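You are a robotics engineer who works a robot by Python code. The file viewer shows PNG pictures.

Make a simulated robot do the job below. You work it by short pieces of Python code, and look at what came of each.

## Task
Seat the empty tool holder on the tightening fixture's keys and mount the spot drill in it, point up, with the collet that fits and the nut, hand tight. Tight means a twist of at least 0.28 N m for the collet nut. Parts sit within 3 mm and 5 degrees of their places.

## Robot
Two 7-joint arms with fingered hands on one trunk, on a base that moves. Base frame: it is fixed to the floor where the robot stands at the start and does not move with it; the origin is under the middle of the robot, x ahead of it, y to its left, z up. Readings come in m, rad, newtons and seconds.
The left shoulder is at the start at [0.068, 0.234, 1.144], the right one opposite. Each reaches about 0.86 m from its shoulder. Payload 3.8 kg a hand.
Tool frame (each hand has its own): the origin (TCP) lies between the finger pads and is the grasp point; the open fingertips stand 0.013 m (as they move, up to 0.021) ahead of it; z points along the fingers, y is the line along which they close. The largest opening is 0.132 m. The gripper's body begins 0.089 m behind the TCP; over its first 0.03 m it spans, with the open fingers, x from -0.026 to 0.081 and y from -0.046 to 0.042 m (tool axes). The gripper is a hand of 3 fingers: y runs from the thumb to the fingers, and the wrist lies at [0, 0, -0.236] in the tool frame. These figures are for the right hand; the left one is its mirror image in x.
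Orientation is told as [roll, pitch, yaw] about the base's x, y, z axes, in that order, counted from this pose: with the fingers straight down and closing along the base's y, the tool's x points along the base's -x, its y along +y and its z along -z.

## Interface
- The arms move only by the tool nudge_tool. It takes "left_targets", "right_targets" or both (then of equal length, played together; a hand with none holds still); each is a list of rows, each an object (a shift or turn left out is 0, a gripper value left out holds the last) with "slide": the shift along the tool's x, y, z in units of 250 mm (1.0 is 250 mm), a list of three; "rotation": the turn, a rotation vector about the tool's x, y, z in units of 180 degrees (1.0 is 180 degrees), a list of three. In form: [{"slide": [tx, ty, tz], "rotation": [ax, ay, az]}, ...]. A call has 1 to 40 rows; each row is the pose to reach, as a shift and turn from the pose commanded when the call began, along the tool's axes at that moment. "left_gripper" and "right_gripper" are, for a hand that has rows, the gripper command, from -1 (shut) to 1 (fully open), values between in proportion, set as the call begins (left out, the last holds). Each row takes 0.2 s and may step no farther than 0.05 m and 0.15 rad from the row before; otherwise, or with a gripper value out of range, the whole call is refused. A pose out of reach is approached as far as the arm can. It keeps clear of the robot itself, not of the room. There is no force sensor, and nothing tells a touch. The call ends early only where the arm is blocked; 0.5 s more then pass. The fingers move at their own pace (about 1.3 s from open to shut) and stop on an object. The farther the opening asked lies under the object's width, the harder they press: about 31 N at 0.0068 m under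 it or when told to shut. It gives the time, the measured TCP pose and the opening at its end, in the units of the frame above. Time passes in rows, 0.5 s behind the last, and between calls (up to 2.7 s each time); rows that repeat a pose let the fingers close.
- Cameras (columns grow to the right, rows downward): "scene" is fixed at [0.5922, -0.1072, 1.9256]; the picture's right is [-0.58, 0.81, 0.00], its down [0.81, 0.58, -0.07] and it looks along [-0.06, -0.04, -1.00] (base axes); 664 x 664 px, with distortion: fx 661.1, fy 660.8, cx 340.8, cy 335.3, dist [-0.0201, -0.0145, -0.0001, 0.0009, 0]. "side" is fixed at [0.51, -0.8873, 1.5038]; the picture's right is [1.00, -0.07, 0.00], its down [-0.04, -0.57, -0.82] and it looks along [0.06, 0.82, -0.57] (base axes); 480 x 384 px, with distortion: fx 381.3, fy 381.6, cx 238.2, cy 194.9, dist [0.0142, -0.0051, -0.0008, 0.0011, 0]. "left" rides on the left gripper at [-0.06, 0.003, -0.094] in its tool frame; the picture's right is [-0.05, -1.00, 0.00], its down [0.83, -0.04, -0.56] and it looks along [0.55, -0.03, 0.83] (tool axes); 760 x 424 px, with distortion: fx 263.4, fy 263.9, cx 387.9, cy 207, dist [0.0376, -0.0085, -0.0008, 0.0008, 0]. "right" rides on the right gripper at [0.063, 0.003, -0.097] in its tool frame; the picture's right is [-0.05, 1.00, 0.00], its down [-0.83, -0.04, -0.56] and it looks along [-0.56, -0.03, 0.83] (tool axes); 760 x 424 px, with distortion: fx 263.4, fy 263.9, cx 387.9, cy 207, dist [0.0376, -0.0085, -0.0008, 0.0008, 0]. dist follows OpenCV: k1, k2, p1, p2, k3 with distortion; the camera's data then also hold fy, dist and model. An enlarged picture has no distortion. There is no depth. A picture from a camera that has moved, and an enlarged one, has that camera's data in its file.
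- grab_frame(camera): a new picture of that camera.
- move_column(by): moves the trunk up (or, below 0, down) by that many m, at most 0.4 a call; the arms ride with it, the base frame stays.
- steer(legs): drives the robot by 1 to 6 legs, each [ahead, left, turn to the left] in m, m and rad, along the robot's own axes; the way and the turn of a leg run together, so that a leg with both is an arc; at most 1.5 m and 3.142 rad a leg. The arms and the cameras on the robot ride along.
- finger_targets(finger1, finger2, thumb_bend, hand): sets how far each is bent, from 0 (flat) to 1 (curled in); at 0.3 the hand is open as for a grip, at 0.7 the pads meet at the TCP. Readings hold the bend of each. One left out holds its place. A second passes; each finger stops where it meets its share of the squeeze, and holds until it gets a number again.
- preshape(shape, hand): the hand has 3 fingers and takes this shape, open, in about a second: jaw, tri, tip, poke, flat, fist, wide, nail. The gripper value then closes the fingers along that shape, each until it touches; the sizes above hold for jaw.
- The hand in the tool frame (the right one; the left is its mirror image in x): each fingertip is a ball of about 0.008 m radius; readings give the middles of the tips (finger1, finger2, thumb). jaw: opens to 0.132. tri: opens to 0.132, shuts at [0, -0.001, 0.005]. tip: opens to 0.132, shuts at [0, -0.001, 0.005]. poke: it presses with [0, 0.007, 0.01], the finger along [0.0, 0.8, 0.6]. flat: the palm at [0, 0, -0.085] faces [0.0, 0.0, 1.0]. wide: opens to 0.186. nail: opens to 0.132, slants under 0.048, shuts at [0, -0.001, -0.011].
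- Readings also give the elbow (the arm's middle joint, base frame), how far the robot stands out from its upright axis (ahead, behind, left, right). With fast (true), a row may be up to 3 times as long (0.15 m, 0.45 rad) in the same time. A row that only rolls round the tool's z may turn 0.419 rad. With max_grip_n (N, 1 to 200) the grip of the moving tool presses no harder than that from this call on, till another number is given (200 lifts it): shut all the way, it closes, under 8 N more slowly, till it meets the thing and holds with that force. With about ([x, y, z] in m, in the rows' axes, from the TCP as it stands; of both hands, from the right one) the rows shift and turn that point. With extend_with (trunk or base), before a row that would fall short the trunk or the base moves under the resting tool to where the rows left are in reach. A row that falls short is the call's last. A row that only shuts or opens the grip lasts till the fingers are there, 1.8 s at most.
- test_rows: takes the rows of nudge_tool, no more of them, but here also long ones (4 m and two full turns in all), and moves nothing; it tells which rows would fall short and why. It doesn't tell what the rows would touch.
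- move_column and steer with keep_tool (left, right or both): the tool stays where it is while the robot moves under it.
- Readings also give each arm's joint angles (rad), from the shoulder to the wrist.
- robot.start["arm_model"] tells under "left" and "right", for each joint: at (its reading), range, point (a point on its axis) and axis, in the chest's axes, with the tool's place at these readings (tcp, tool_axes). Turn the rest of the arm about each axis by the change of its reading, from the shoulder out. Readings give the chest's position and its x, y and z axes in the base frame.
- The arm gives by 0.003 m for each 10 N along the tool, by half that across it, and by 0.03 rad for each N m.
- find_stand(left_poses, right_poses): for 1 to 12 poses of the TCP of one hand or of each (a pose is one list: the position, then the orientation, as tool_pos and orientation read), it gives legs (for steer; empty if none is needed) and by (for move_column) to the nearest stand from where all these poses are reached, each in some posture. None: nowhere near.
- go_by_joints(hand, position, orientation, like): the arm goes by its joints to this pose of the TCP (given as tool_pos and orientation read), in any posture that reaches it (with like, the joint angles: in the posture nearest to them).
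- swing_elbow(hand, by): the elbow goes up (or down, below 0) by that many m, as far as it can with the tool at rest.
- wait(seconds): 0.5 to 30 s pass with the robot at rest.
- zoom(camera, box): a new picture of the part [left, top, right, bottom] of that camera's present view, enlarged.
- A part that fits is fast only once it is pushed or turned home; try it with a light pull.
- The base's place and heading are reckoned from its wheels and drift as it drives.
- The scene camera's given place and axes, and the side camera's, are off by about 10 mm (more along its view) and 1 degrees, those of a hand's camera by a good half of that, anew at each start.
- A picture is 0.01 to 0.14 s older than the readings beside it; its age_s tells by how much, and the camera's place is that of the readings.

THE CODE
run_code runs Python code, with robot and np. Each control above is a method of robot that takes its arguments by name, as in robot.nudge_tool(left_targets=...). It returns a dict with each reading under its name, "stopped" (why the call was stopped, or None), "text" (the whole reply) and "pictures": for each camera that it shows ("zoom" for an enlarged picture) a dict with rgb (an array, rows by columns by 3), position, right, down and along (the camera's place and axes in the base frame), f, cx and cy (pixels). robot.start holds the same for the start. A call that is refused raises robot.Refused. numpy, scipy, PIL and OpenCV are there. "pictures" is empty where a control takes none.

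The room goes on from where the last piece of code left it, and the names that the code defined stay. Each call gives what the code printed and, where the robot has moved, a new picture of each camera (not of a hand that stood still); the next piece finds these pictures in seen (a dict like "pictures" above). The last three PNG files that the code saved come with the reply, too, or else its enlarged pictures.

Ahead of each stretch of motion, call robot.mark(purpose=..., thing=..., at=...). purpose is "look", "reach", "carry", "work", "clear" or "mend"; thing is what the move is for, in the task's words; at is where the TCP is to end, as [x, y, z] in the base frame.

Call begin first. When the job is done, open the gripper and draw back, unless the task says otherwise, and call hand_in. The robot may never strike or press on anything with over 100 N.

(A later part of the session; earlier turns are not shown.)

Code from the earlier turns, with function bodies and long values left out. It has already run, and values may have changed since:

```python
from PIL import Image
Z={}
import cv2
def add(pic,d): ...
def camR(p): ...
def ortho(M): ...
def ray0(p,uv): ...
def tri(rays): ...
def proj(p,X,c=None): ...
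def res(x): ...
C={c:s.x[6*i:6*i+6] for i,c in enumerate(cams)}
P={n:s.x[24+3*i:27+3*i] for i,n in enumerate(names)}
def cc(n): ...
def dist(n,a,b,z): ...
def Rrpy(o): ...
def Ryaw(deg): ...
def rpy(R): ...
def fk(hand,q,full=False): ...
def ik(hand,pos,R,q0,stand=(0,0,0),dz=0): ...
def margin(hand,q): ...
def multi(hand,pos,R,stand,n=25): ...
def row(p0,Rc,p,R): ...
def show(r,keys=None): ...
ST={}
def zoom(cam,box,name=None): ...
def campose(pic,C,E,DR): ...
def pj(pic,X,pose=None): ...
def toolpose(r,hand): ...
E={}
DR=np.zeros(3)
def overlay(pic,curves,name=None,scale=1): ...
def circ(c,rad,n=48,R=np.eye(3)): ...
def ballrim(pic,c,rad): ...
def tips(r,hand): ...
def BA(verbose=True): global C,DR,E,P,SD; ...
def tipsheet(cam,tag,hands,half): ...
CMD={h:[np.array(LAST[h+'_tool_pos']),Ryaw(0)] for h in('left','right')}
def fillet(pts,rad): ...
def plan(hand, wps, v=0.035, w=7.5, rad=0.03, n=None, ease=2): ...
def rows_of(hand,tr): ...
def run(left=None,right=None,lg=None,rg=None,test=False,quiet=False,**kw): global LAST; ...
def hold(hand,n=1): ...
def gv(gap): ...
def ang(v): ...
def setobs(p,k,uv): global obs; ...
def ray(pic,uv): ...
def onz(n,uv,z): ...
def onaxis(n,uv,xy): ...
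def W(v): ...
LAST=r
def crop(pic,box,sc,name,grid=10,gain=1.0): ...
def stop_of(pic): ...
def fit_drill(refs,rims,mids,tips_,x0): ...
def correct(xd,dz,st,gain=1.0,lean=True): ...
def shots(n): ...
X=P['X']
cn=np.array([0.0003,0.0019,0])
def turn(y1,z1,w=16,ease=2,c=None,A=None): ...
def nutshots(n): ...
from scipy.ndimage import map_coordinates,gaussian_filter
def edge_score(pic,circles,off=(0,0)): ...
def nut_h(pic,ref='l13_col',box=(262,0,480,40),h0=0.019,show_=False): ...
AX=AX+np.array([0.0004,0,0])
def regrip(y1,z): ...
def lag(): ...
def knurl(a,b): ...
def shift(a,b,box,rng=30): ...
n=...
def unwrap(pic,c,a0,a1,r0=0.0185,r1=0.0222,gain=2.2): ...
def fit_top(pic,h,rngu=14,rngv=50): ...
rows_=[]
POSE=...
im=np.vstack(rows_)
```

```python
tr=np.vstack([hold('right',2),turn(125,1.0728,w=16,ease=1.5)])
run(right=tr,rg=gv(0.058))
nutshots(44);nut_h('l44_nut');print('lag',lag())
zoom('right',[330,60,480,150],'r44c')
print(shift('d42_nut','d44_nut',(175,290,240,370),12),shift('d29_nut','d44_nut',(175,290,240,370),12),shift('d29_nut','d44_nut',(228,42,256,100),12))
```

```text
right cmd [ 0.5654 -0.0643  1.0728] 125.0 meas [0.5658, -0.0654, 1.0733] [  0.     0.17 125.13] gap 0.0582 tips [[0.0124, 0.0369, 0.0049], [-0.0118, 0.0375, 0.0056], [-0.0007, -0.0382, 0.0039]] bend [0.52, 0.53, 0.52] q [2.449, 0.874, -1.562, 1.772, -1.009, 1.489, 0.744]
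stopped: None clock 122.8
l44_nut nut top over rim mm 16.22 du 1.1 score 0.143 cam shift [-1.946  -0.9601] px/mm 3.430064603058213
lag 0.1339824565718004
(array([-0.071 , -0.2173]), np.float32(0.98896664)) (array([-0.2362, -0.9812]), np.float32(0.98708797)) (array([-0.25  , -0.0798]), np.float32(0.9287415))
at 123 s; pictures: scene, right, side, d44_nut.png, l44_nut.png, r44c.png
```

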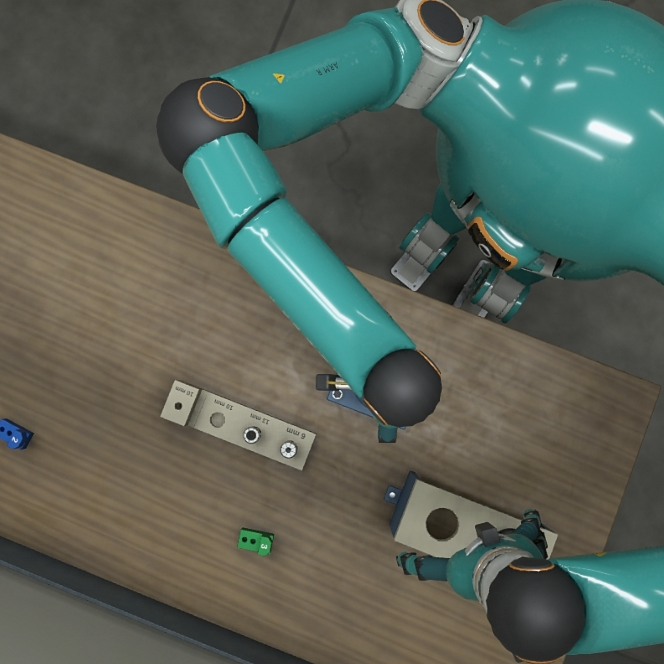

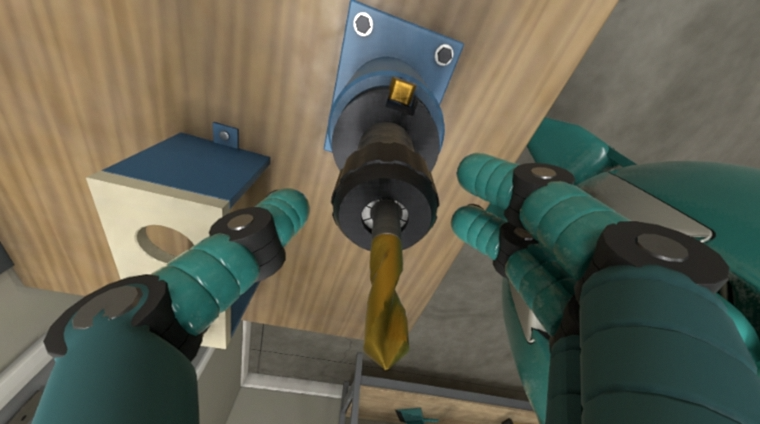

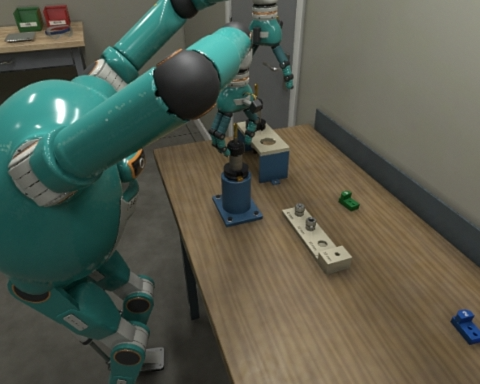

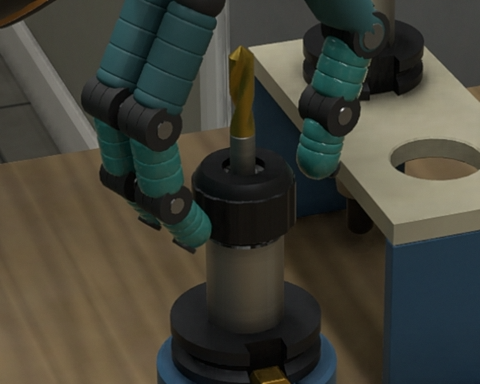

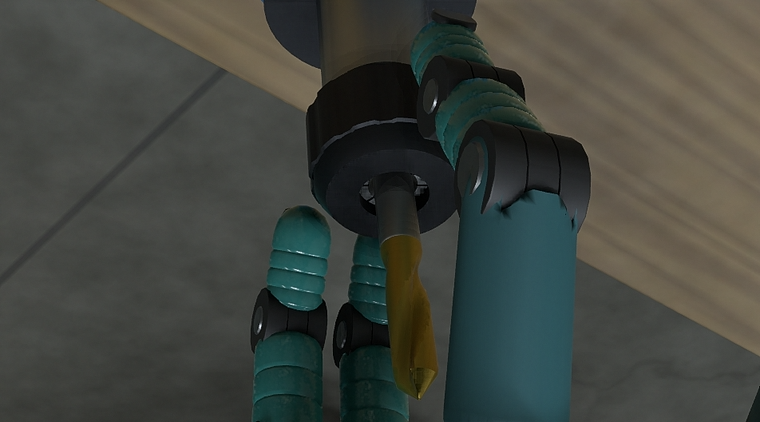

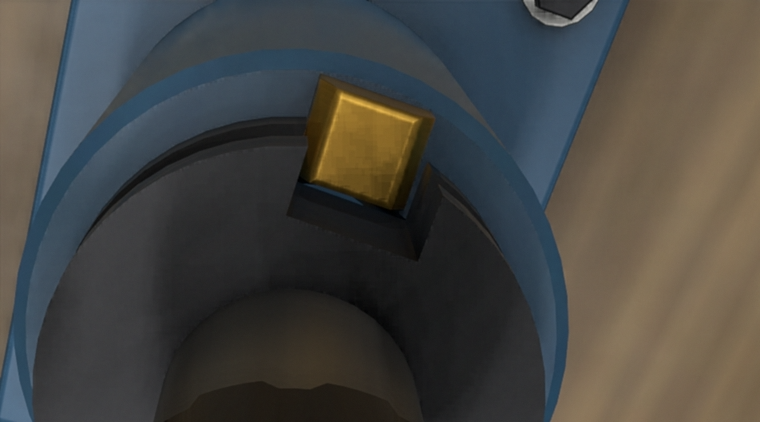

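```python
def phase(pic,h=0.016,save=None):
    global POSE
    POSE=campose(pic,C,E,DR);c=fit_top(pic,h);yw=np.degrees(ST[pic]['right_orientation'][2])
    im=unwrap(pic,c-[0,0,0.0053],yw+180-75,yw+180+75)
    def feat(a):
        g=gaussian_filter(np.log(a.astype(np.float32).mean(2)+15),1.5);return np.hypot(*np.gradient(g)).astype(np.float32)
    T=feat(rows_[0])[8:42,230:530];m=cv2.matchTemplate(feat(im)[:,150:600],T,cv2.TM_CCOEFF_NORMED);j,i=np.unravel_index(m.argmax(),m.shape)
    rel=(150+i-230)*0.2
    tp,tR=toolpose(ST[pic],'right')
    print(pic,'nut angle mod 30: %.1f'%((yw+rel)%30),'rel to hand %.1f'%(rel%30),'match %.2f'%m.max(),'nut in tool',(tR.T@(c-tp))[:2]*1000)
    return im
ims=[phase(f'r{k}b') for k in(41,42,43,44)]
run(right=hold('right',1),rg=-1);print('lag',lag())
nutshots(45);ims.append(phase('r45b'))
for n,ys in((46,(122,118,116,116)),(47,(113,109,107,107))):
    A_=[]
    for yw in ys:
        p=AX-Ryaw(yw)@cn;A_.append([p[0],p[1],1.0728,yw])
    run(right=np.array(A_));print('lag',lag())
    nutshots(n);ims.append(phase(f'r{n}b'))
Image.fromarray(np.vstack(ims)).resize((1500,700)).save('c1.png')
```

```text
r41b nut angle mod 30: 15.5 rel to hand 1.8 match 0.94 nut in tool [ 0.2195 -0.02  ]
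r42b nut angle mod 30: 15.5 rel to hand 5.4 match 0.86 nut in tool [-1.3243  0.2364]
r43b nut angle mod 30: 28.9 rel to hand 22.2 match 0.75 nut in tool [-7.6295  1.4079]
r44b nut angle mod 30: 29.7 rel to hand 24.6 match 0.93 nut in tool [ 0.6514 -0.5169]
right cmd [ 0.5654 -0.0643  1.0728] 125.0 meas [0.5655, -0.0653, 1.0728] [  0.     0.   125.02] gap 0.034 tips [[0.0121, 0.0252, 0.0052], [-0.0125, 0.0244, 0.0048], [-0.0005, -0.0247, 0.0042]] bend [0.6, 0.6, 0.6] q [2.449, 0.874, -1.562, 1.773, -1.009, 1.487, 0.747]
stopped: None clock 124.3
lag 0.019390897545633834
r45b nut angle mod 30: 29.8 rel to hand 24.8 match 0.94 nut in tool [-0.3095  0.6529]
right cmd [ 0.5656 -0.0646  1.0728] 116.0 meas [0.5663, -0.065, 1.0717] [  0.4    0.06 116.6 ] gap 0.034 tips [[0.0122, 0.0234, 0.0041], [-0.0122, 0.0251, 0.0048], [0.0002, -0.0252, 0.0029]] bend [0.6, 0.6, 0.6] q [2.461, 0.873, -1.583, 1.766, -0.997, 1.482, 0.881]
stopped: None clock 125.5
lag 0.5969113091225324
r46b nut angle mod 30: 29.0 rel to hand 2.4 match 0.94 nut in tool [-0.0243  0.6085]
right cmd [ 0.5657 -0.0648  1.0728] 107.0 meas [0.5668, -0.0666, 1.0723] [  0.34   0.17 108.12] gap 0.0334 tips [[0.0117, 0.0229, 0.0046], [-0.0122, 0.0251, 0.0048], [-0.0004, -0.0241, 0.0029]] bend [0.61, 0.6, 0.6] q [2.477, 0.874, -1.604, 1.77, -0.988, 1.47, 1.023]
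stopped: None clock 126.4
lag 1.1171359411863477
r47b nut angle mod 30: 28.9 rel to hand 10.8 match 0.84 nut in tool [-1.287   0.8883]
at 126 s; pictures: scene, right, side, d47_nut.png, l47_nut.png, c1.png
```

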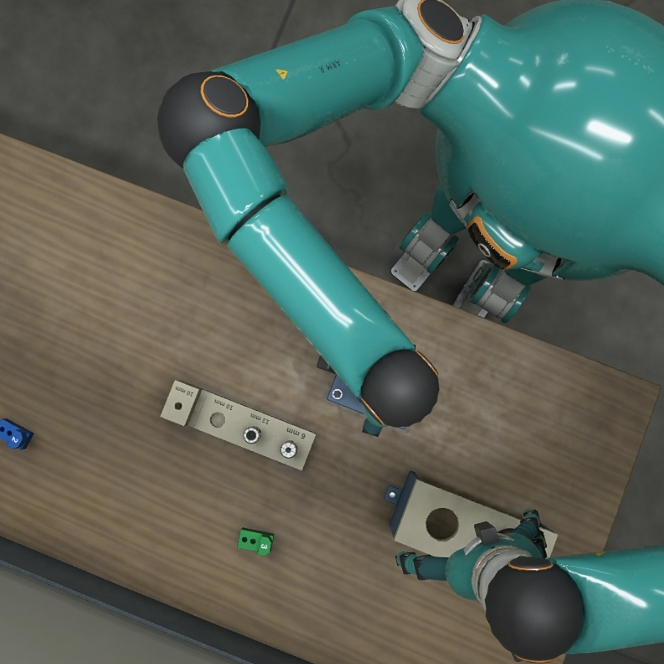

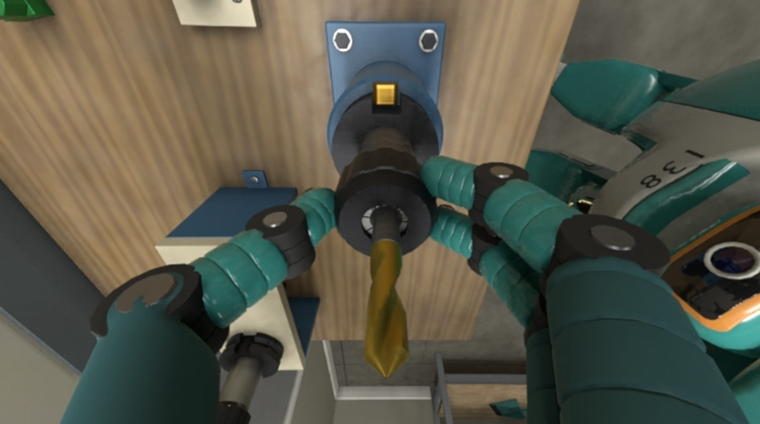

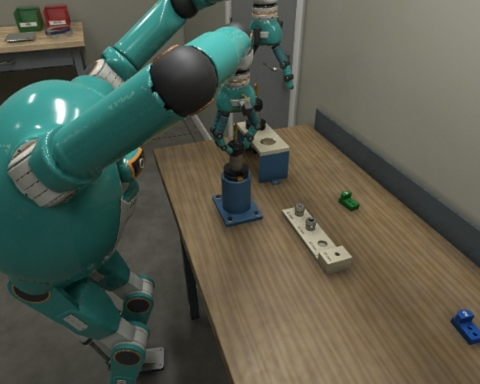

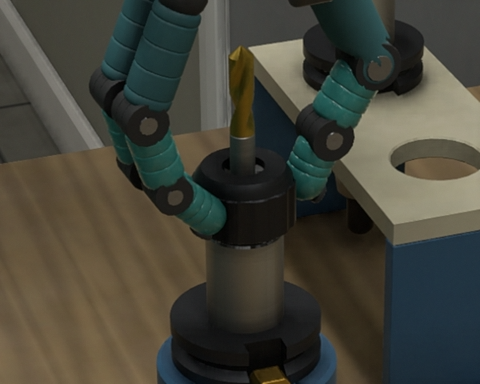

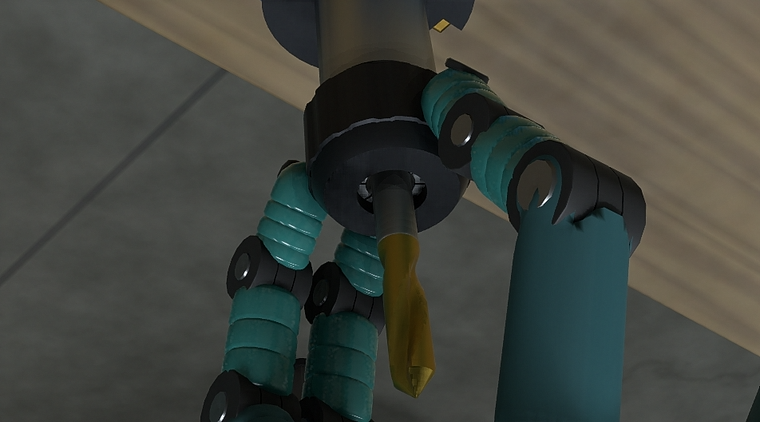

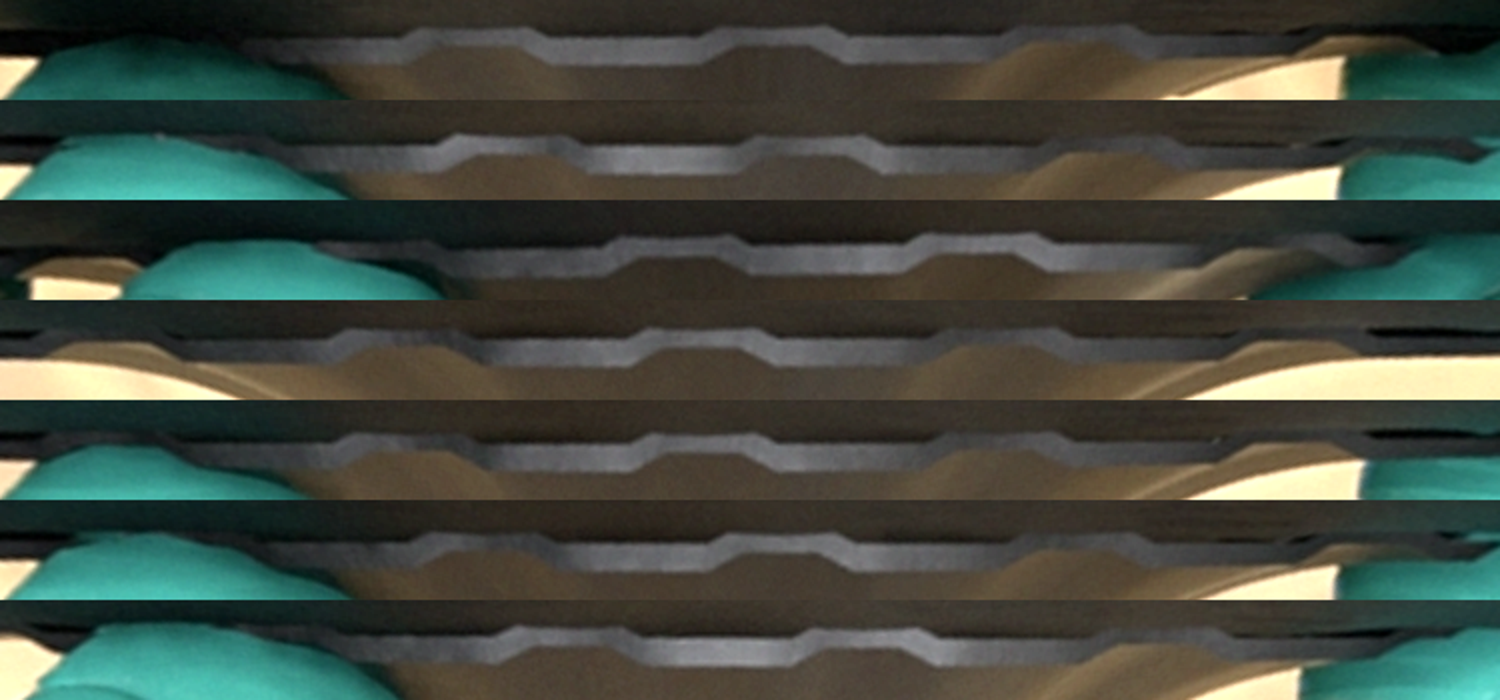

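```python
x,y,z=CMD['right'][0]
robot.mark(purpose='clear',thing='collet nut',at=[0.55,-0.27,1.18])
tr=np.vstack([[[x,y,z,107.5]]*2,plan('right',[[x,y,1.18,107.5],[0.55,-0.27,1.185,107.5]],v=0.032,rad=0.025,ease=3)]);print(tr)
run(right=tr,rg=1)
zoom('scene',[328,330,438,440],'s_end');zoom('side',[195,80,305,195],'d_end');zoom('left',[340,235,480,350],'l50_end')
```

```text
[[  0.5657  -0.0648   1.0728 107.5   ]
 [  0.5657  -0.0648   1.0728 107.5   ]
 [  0.5657  -0.0648   1.0779 107.0236]
 [  0.5657  -0.0648   1.0931 107.0945]
 [  0.5657  -0.0648   1.1184 107.2126]
 [  0.5657  -0.0648   1.1488 107.3543]
 [  0.565   -0.074    1.1762 107.4815]
 [  0.5628  -0.1034   1.1809 107.5   ]
 [  0.5605  -0.1337   1.1817 107.5   ]
 [  0.5581  -0.164    1.1824 107.5   ]
 [  0.5558  -0.1943   1.1832 107.5   ]
 [  0.5535  -0.2246   1.1839 107.5   ]
 [  0.5515  -0.2498   1.1845 107.5   ]
 [  0.5504  -0.265    1.1849 107.5   ]
 [  0.55    -0.27     1.185  107.5   ]]
right cmd [ 0.55  -0.27   1.185] 107.5 meas [0.5497, -0.2695, 1.1864] [  0.06  -0.06 107.66] gap 0.1315 tips [[0.0119, 0.0745, 0.0047], [-0.0114, 0.0743, 0.0054], [-0.0004, -0.0746, 0.004]] bend [0.3, 0.3, 0.29] q [2.58, 1.408, -1.545, 1.794, -0.923, 1.859, 0.682]
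stopped: None clock 129.9
at 130 s; pictures: scene, right, side, s_end.png, d_end.png, l50_end.png
```

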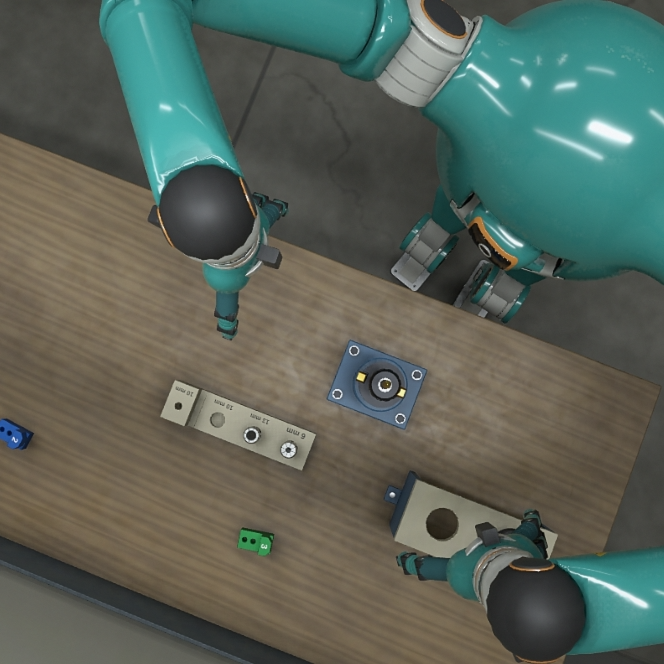

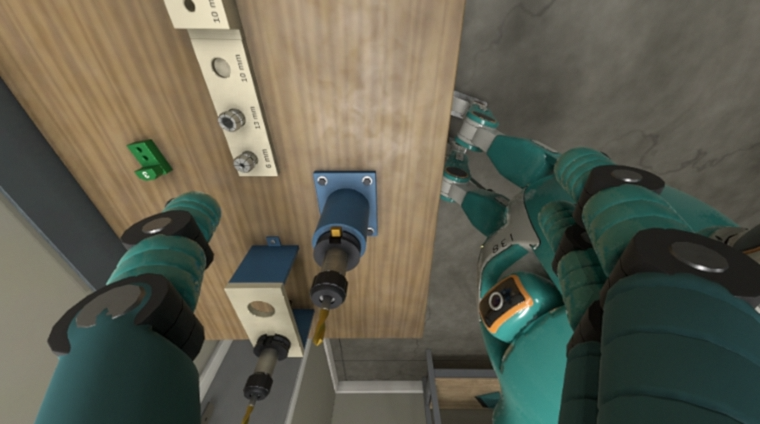

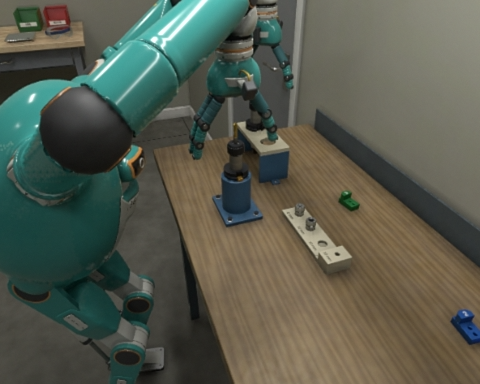

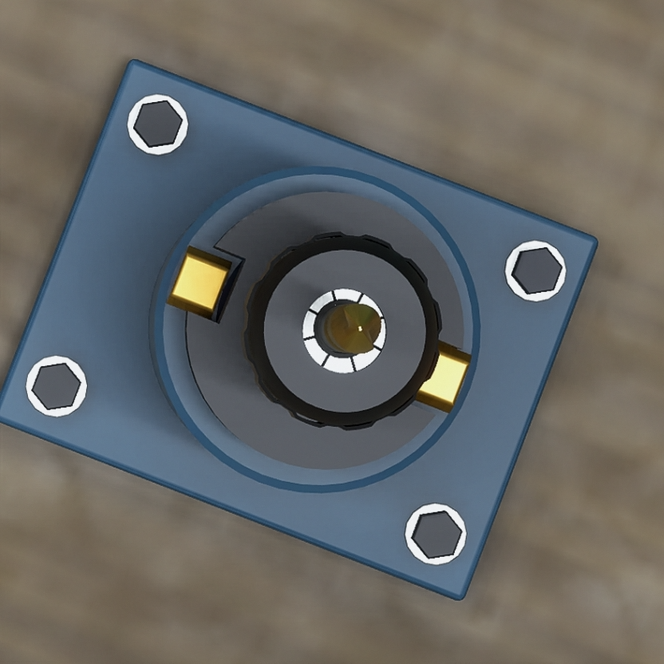

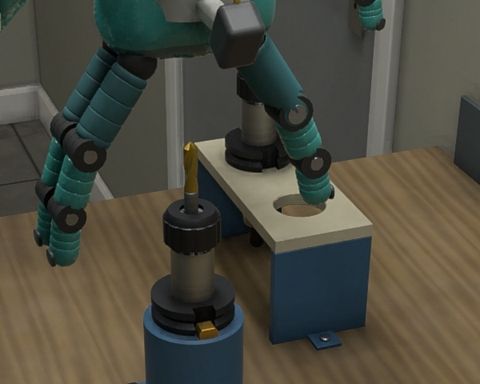

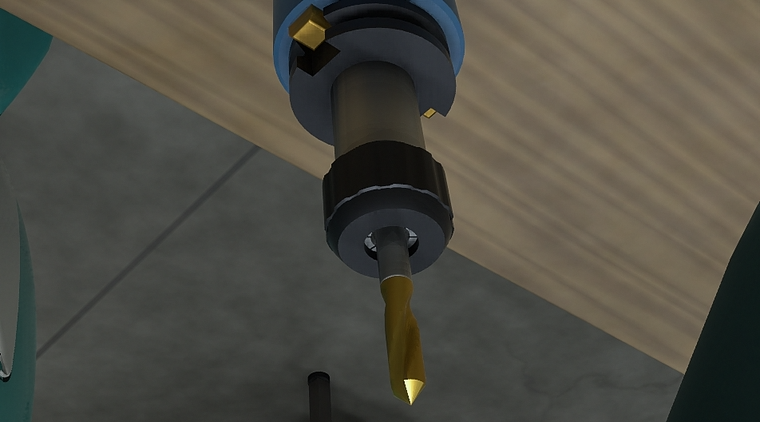

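```python
tip=tri([ray('s_end',(360,328)),ray('d_end',(190.5,142)),ray('l50_end',(412,404))]);print('tip - rim mm',(tip-X)*1000,'loaded',(P['D2'][2]-P['H'][2])*1000)
nt=tri([ray('s_end',(344,330.5)),ray('l50_end',(392,242))]);print('nut top - rim mm',(nt-X)*1000)
F=(P['K1']+P['K2'])/2;print('tip off the fixture axis mm',(tip-F)[:2]*1000)
a=onz('s_end',(244,260),1.01);b=onz('s_end',(220,322),1.01);print('slot dir',ang(b-a)-90,'keys',ang(P['K1']-P['K2']))
zoom('right',[215,215,385,424],'r50_end');zoom('scene',[150,360,330,490],'s_tray_end');zoom('left',[200,0,400,110],'l50_load')
print(pj('r50_end',P['D2']))
```

```text
tip - rim mm [-0.5985 -0.3246 68.2015] loaded 68.26151376207056
nut top - rim mm [-0.2746  0.5289 16.2629]
tip off the fixture axis mm [-0.848  -0.3511]
slot dir -75.21237174030513 keys -75.09328845227681
[260.5151 443.9997]
at 130 s; pictures: r50_end.png, s_tray_end.png, l50_load.png
```

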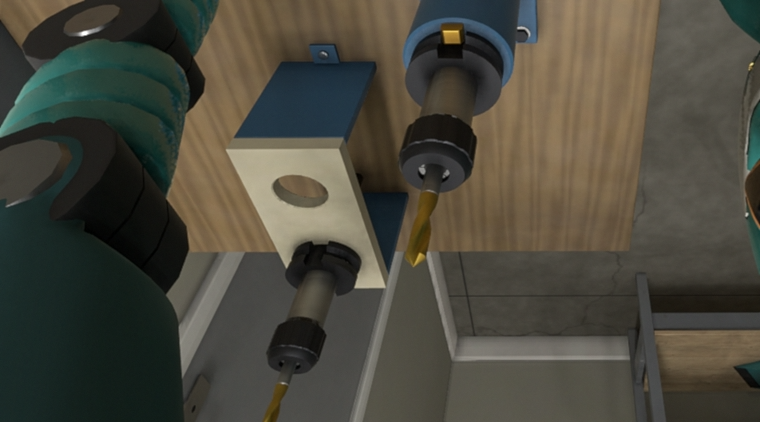

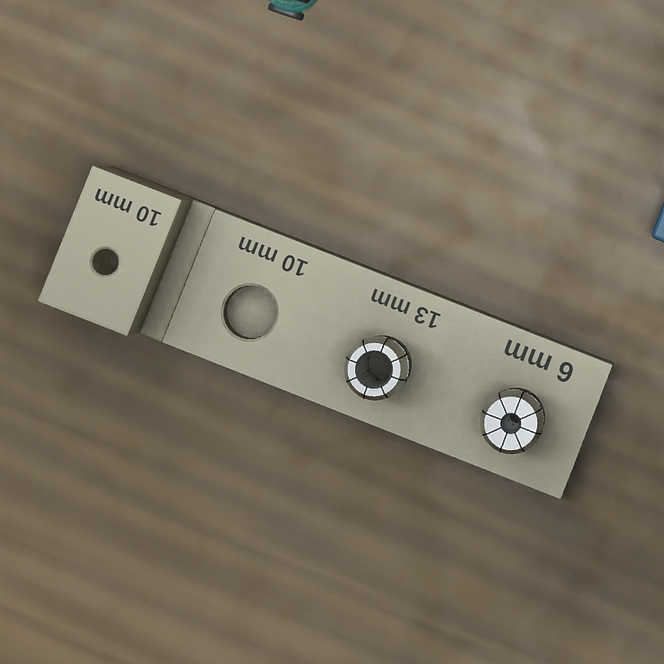

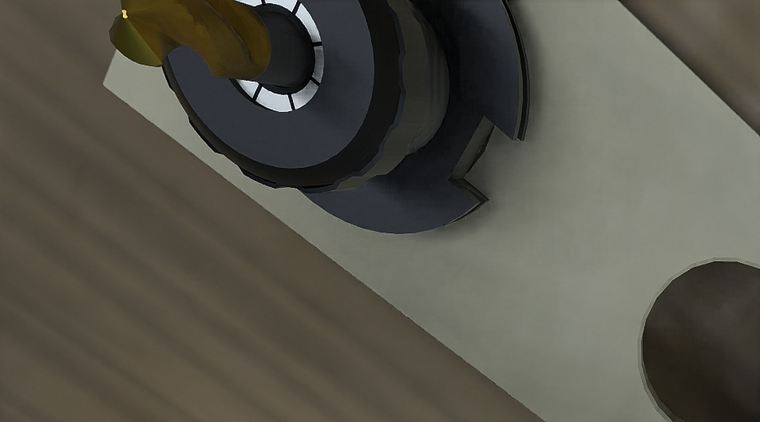

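Request:
hand_in()

```text
Handed in.
```

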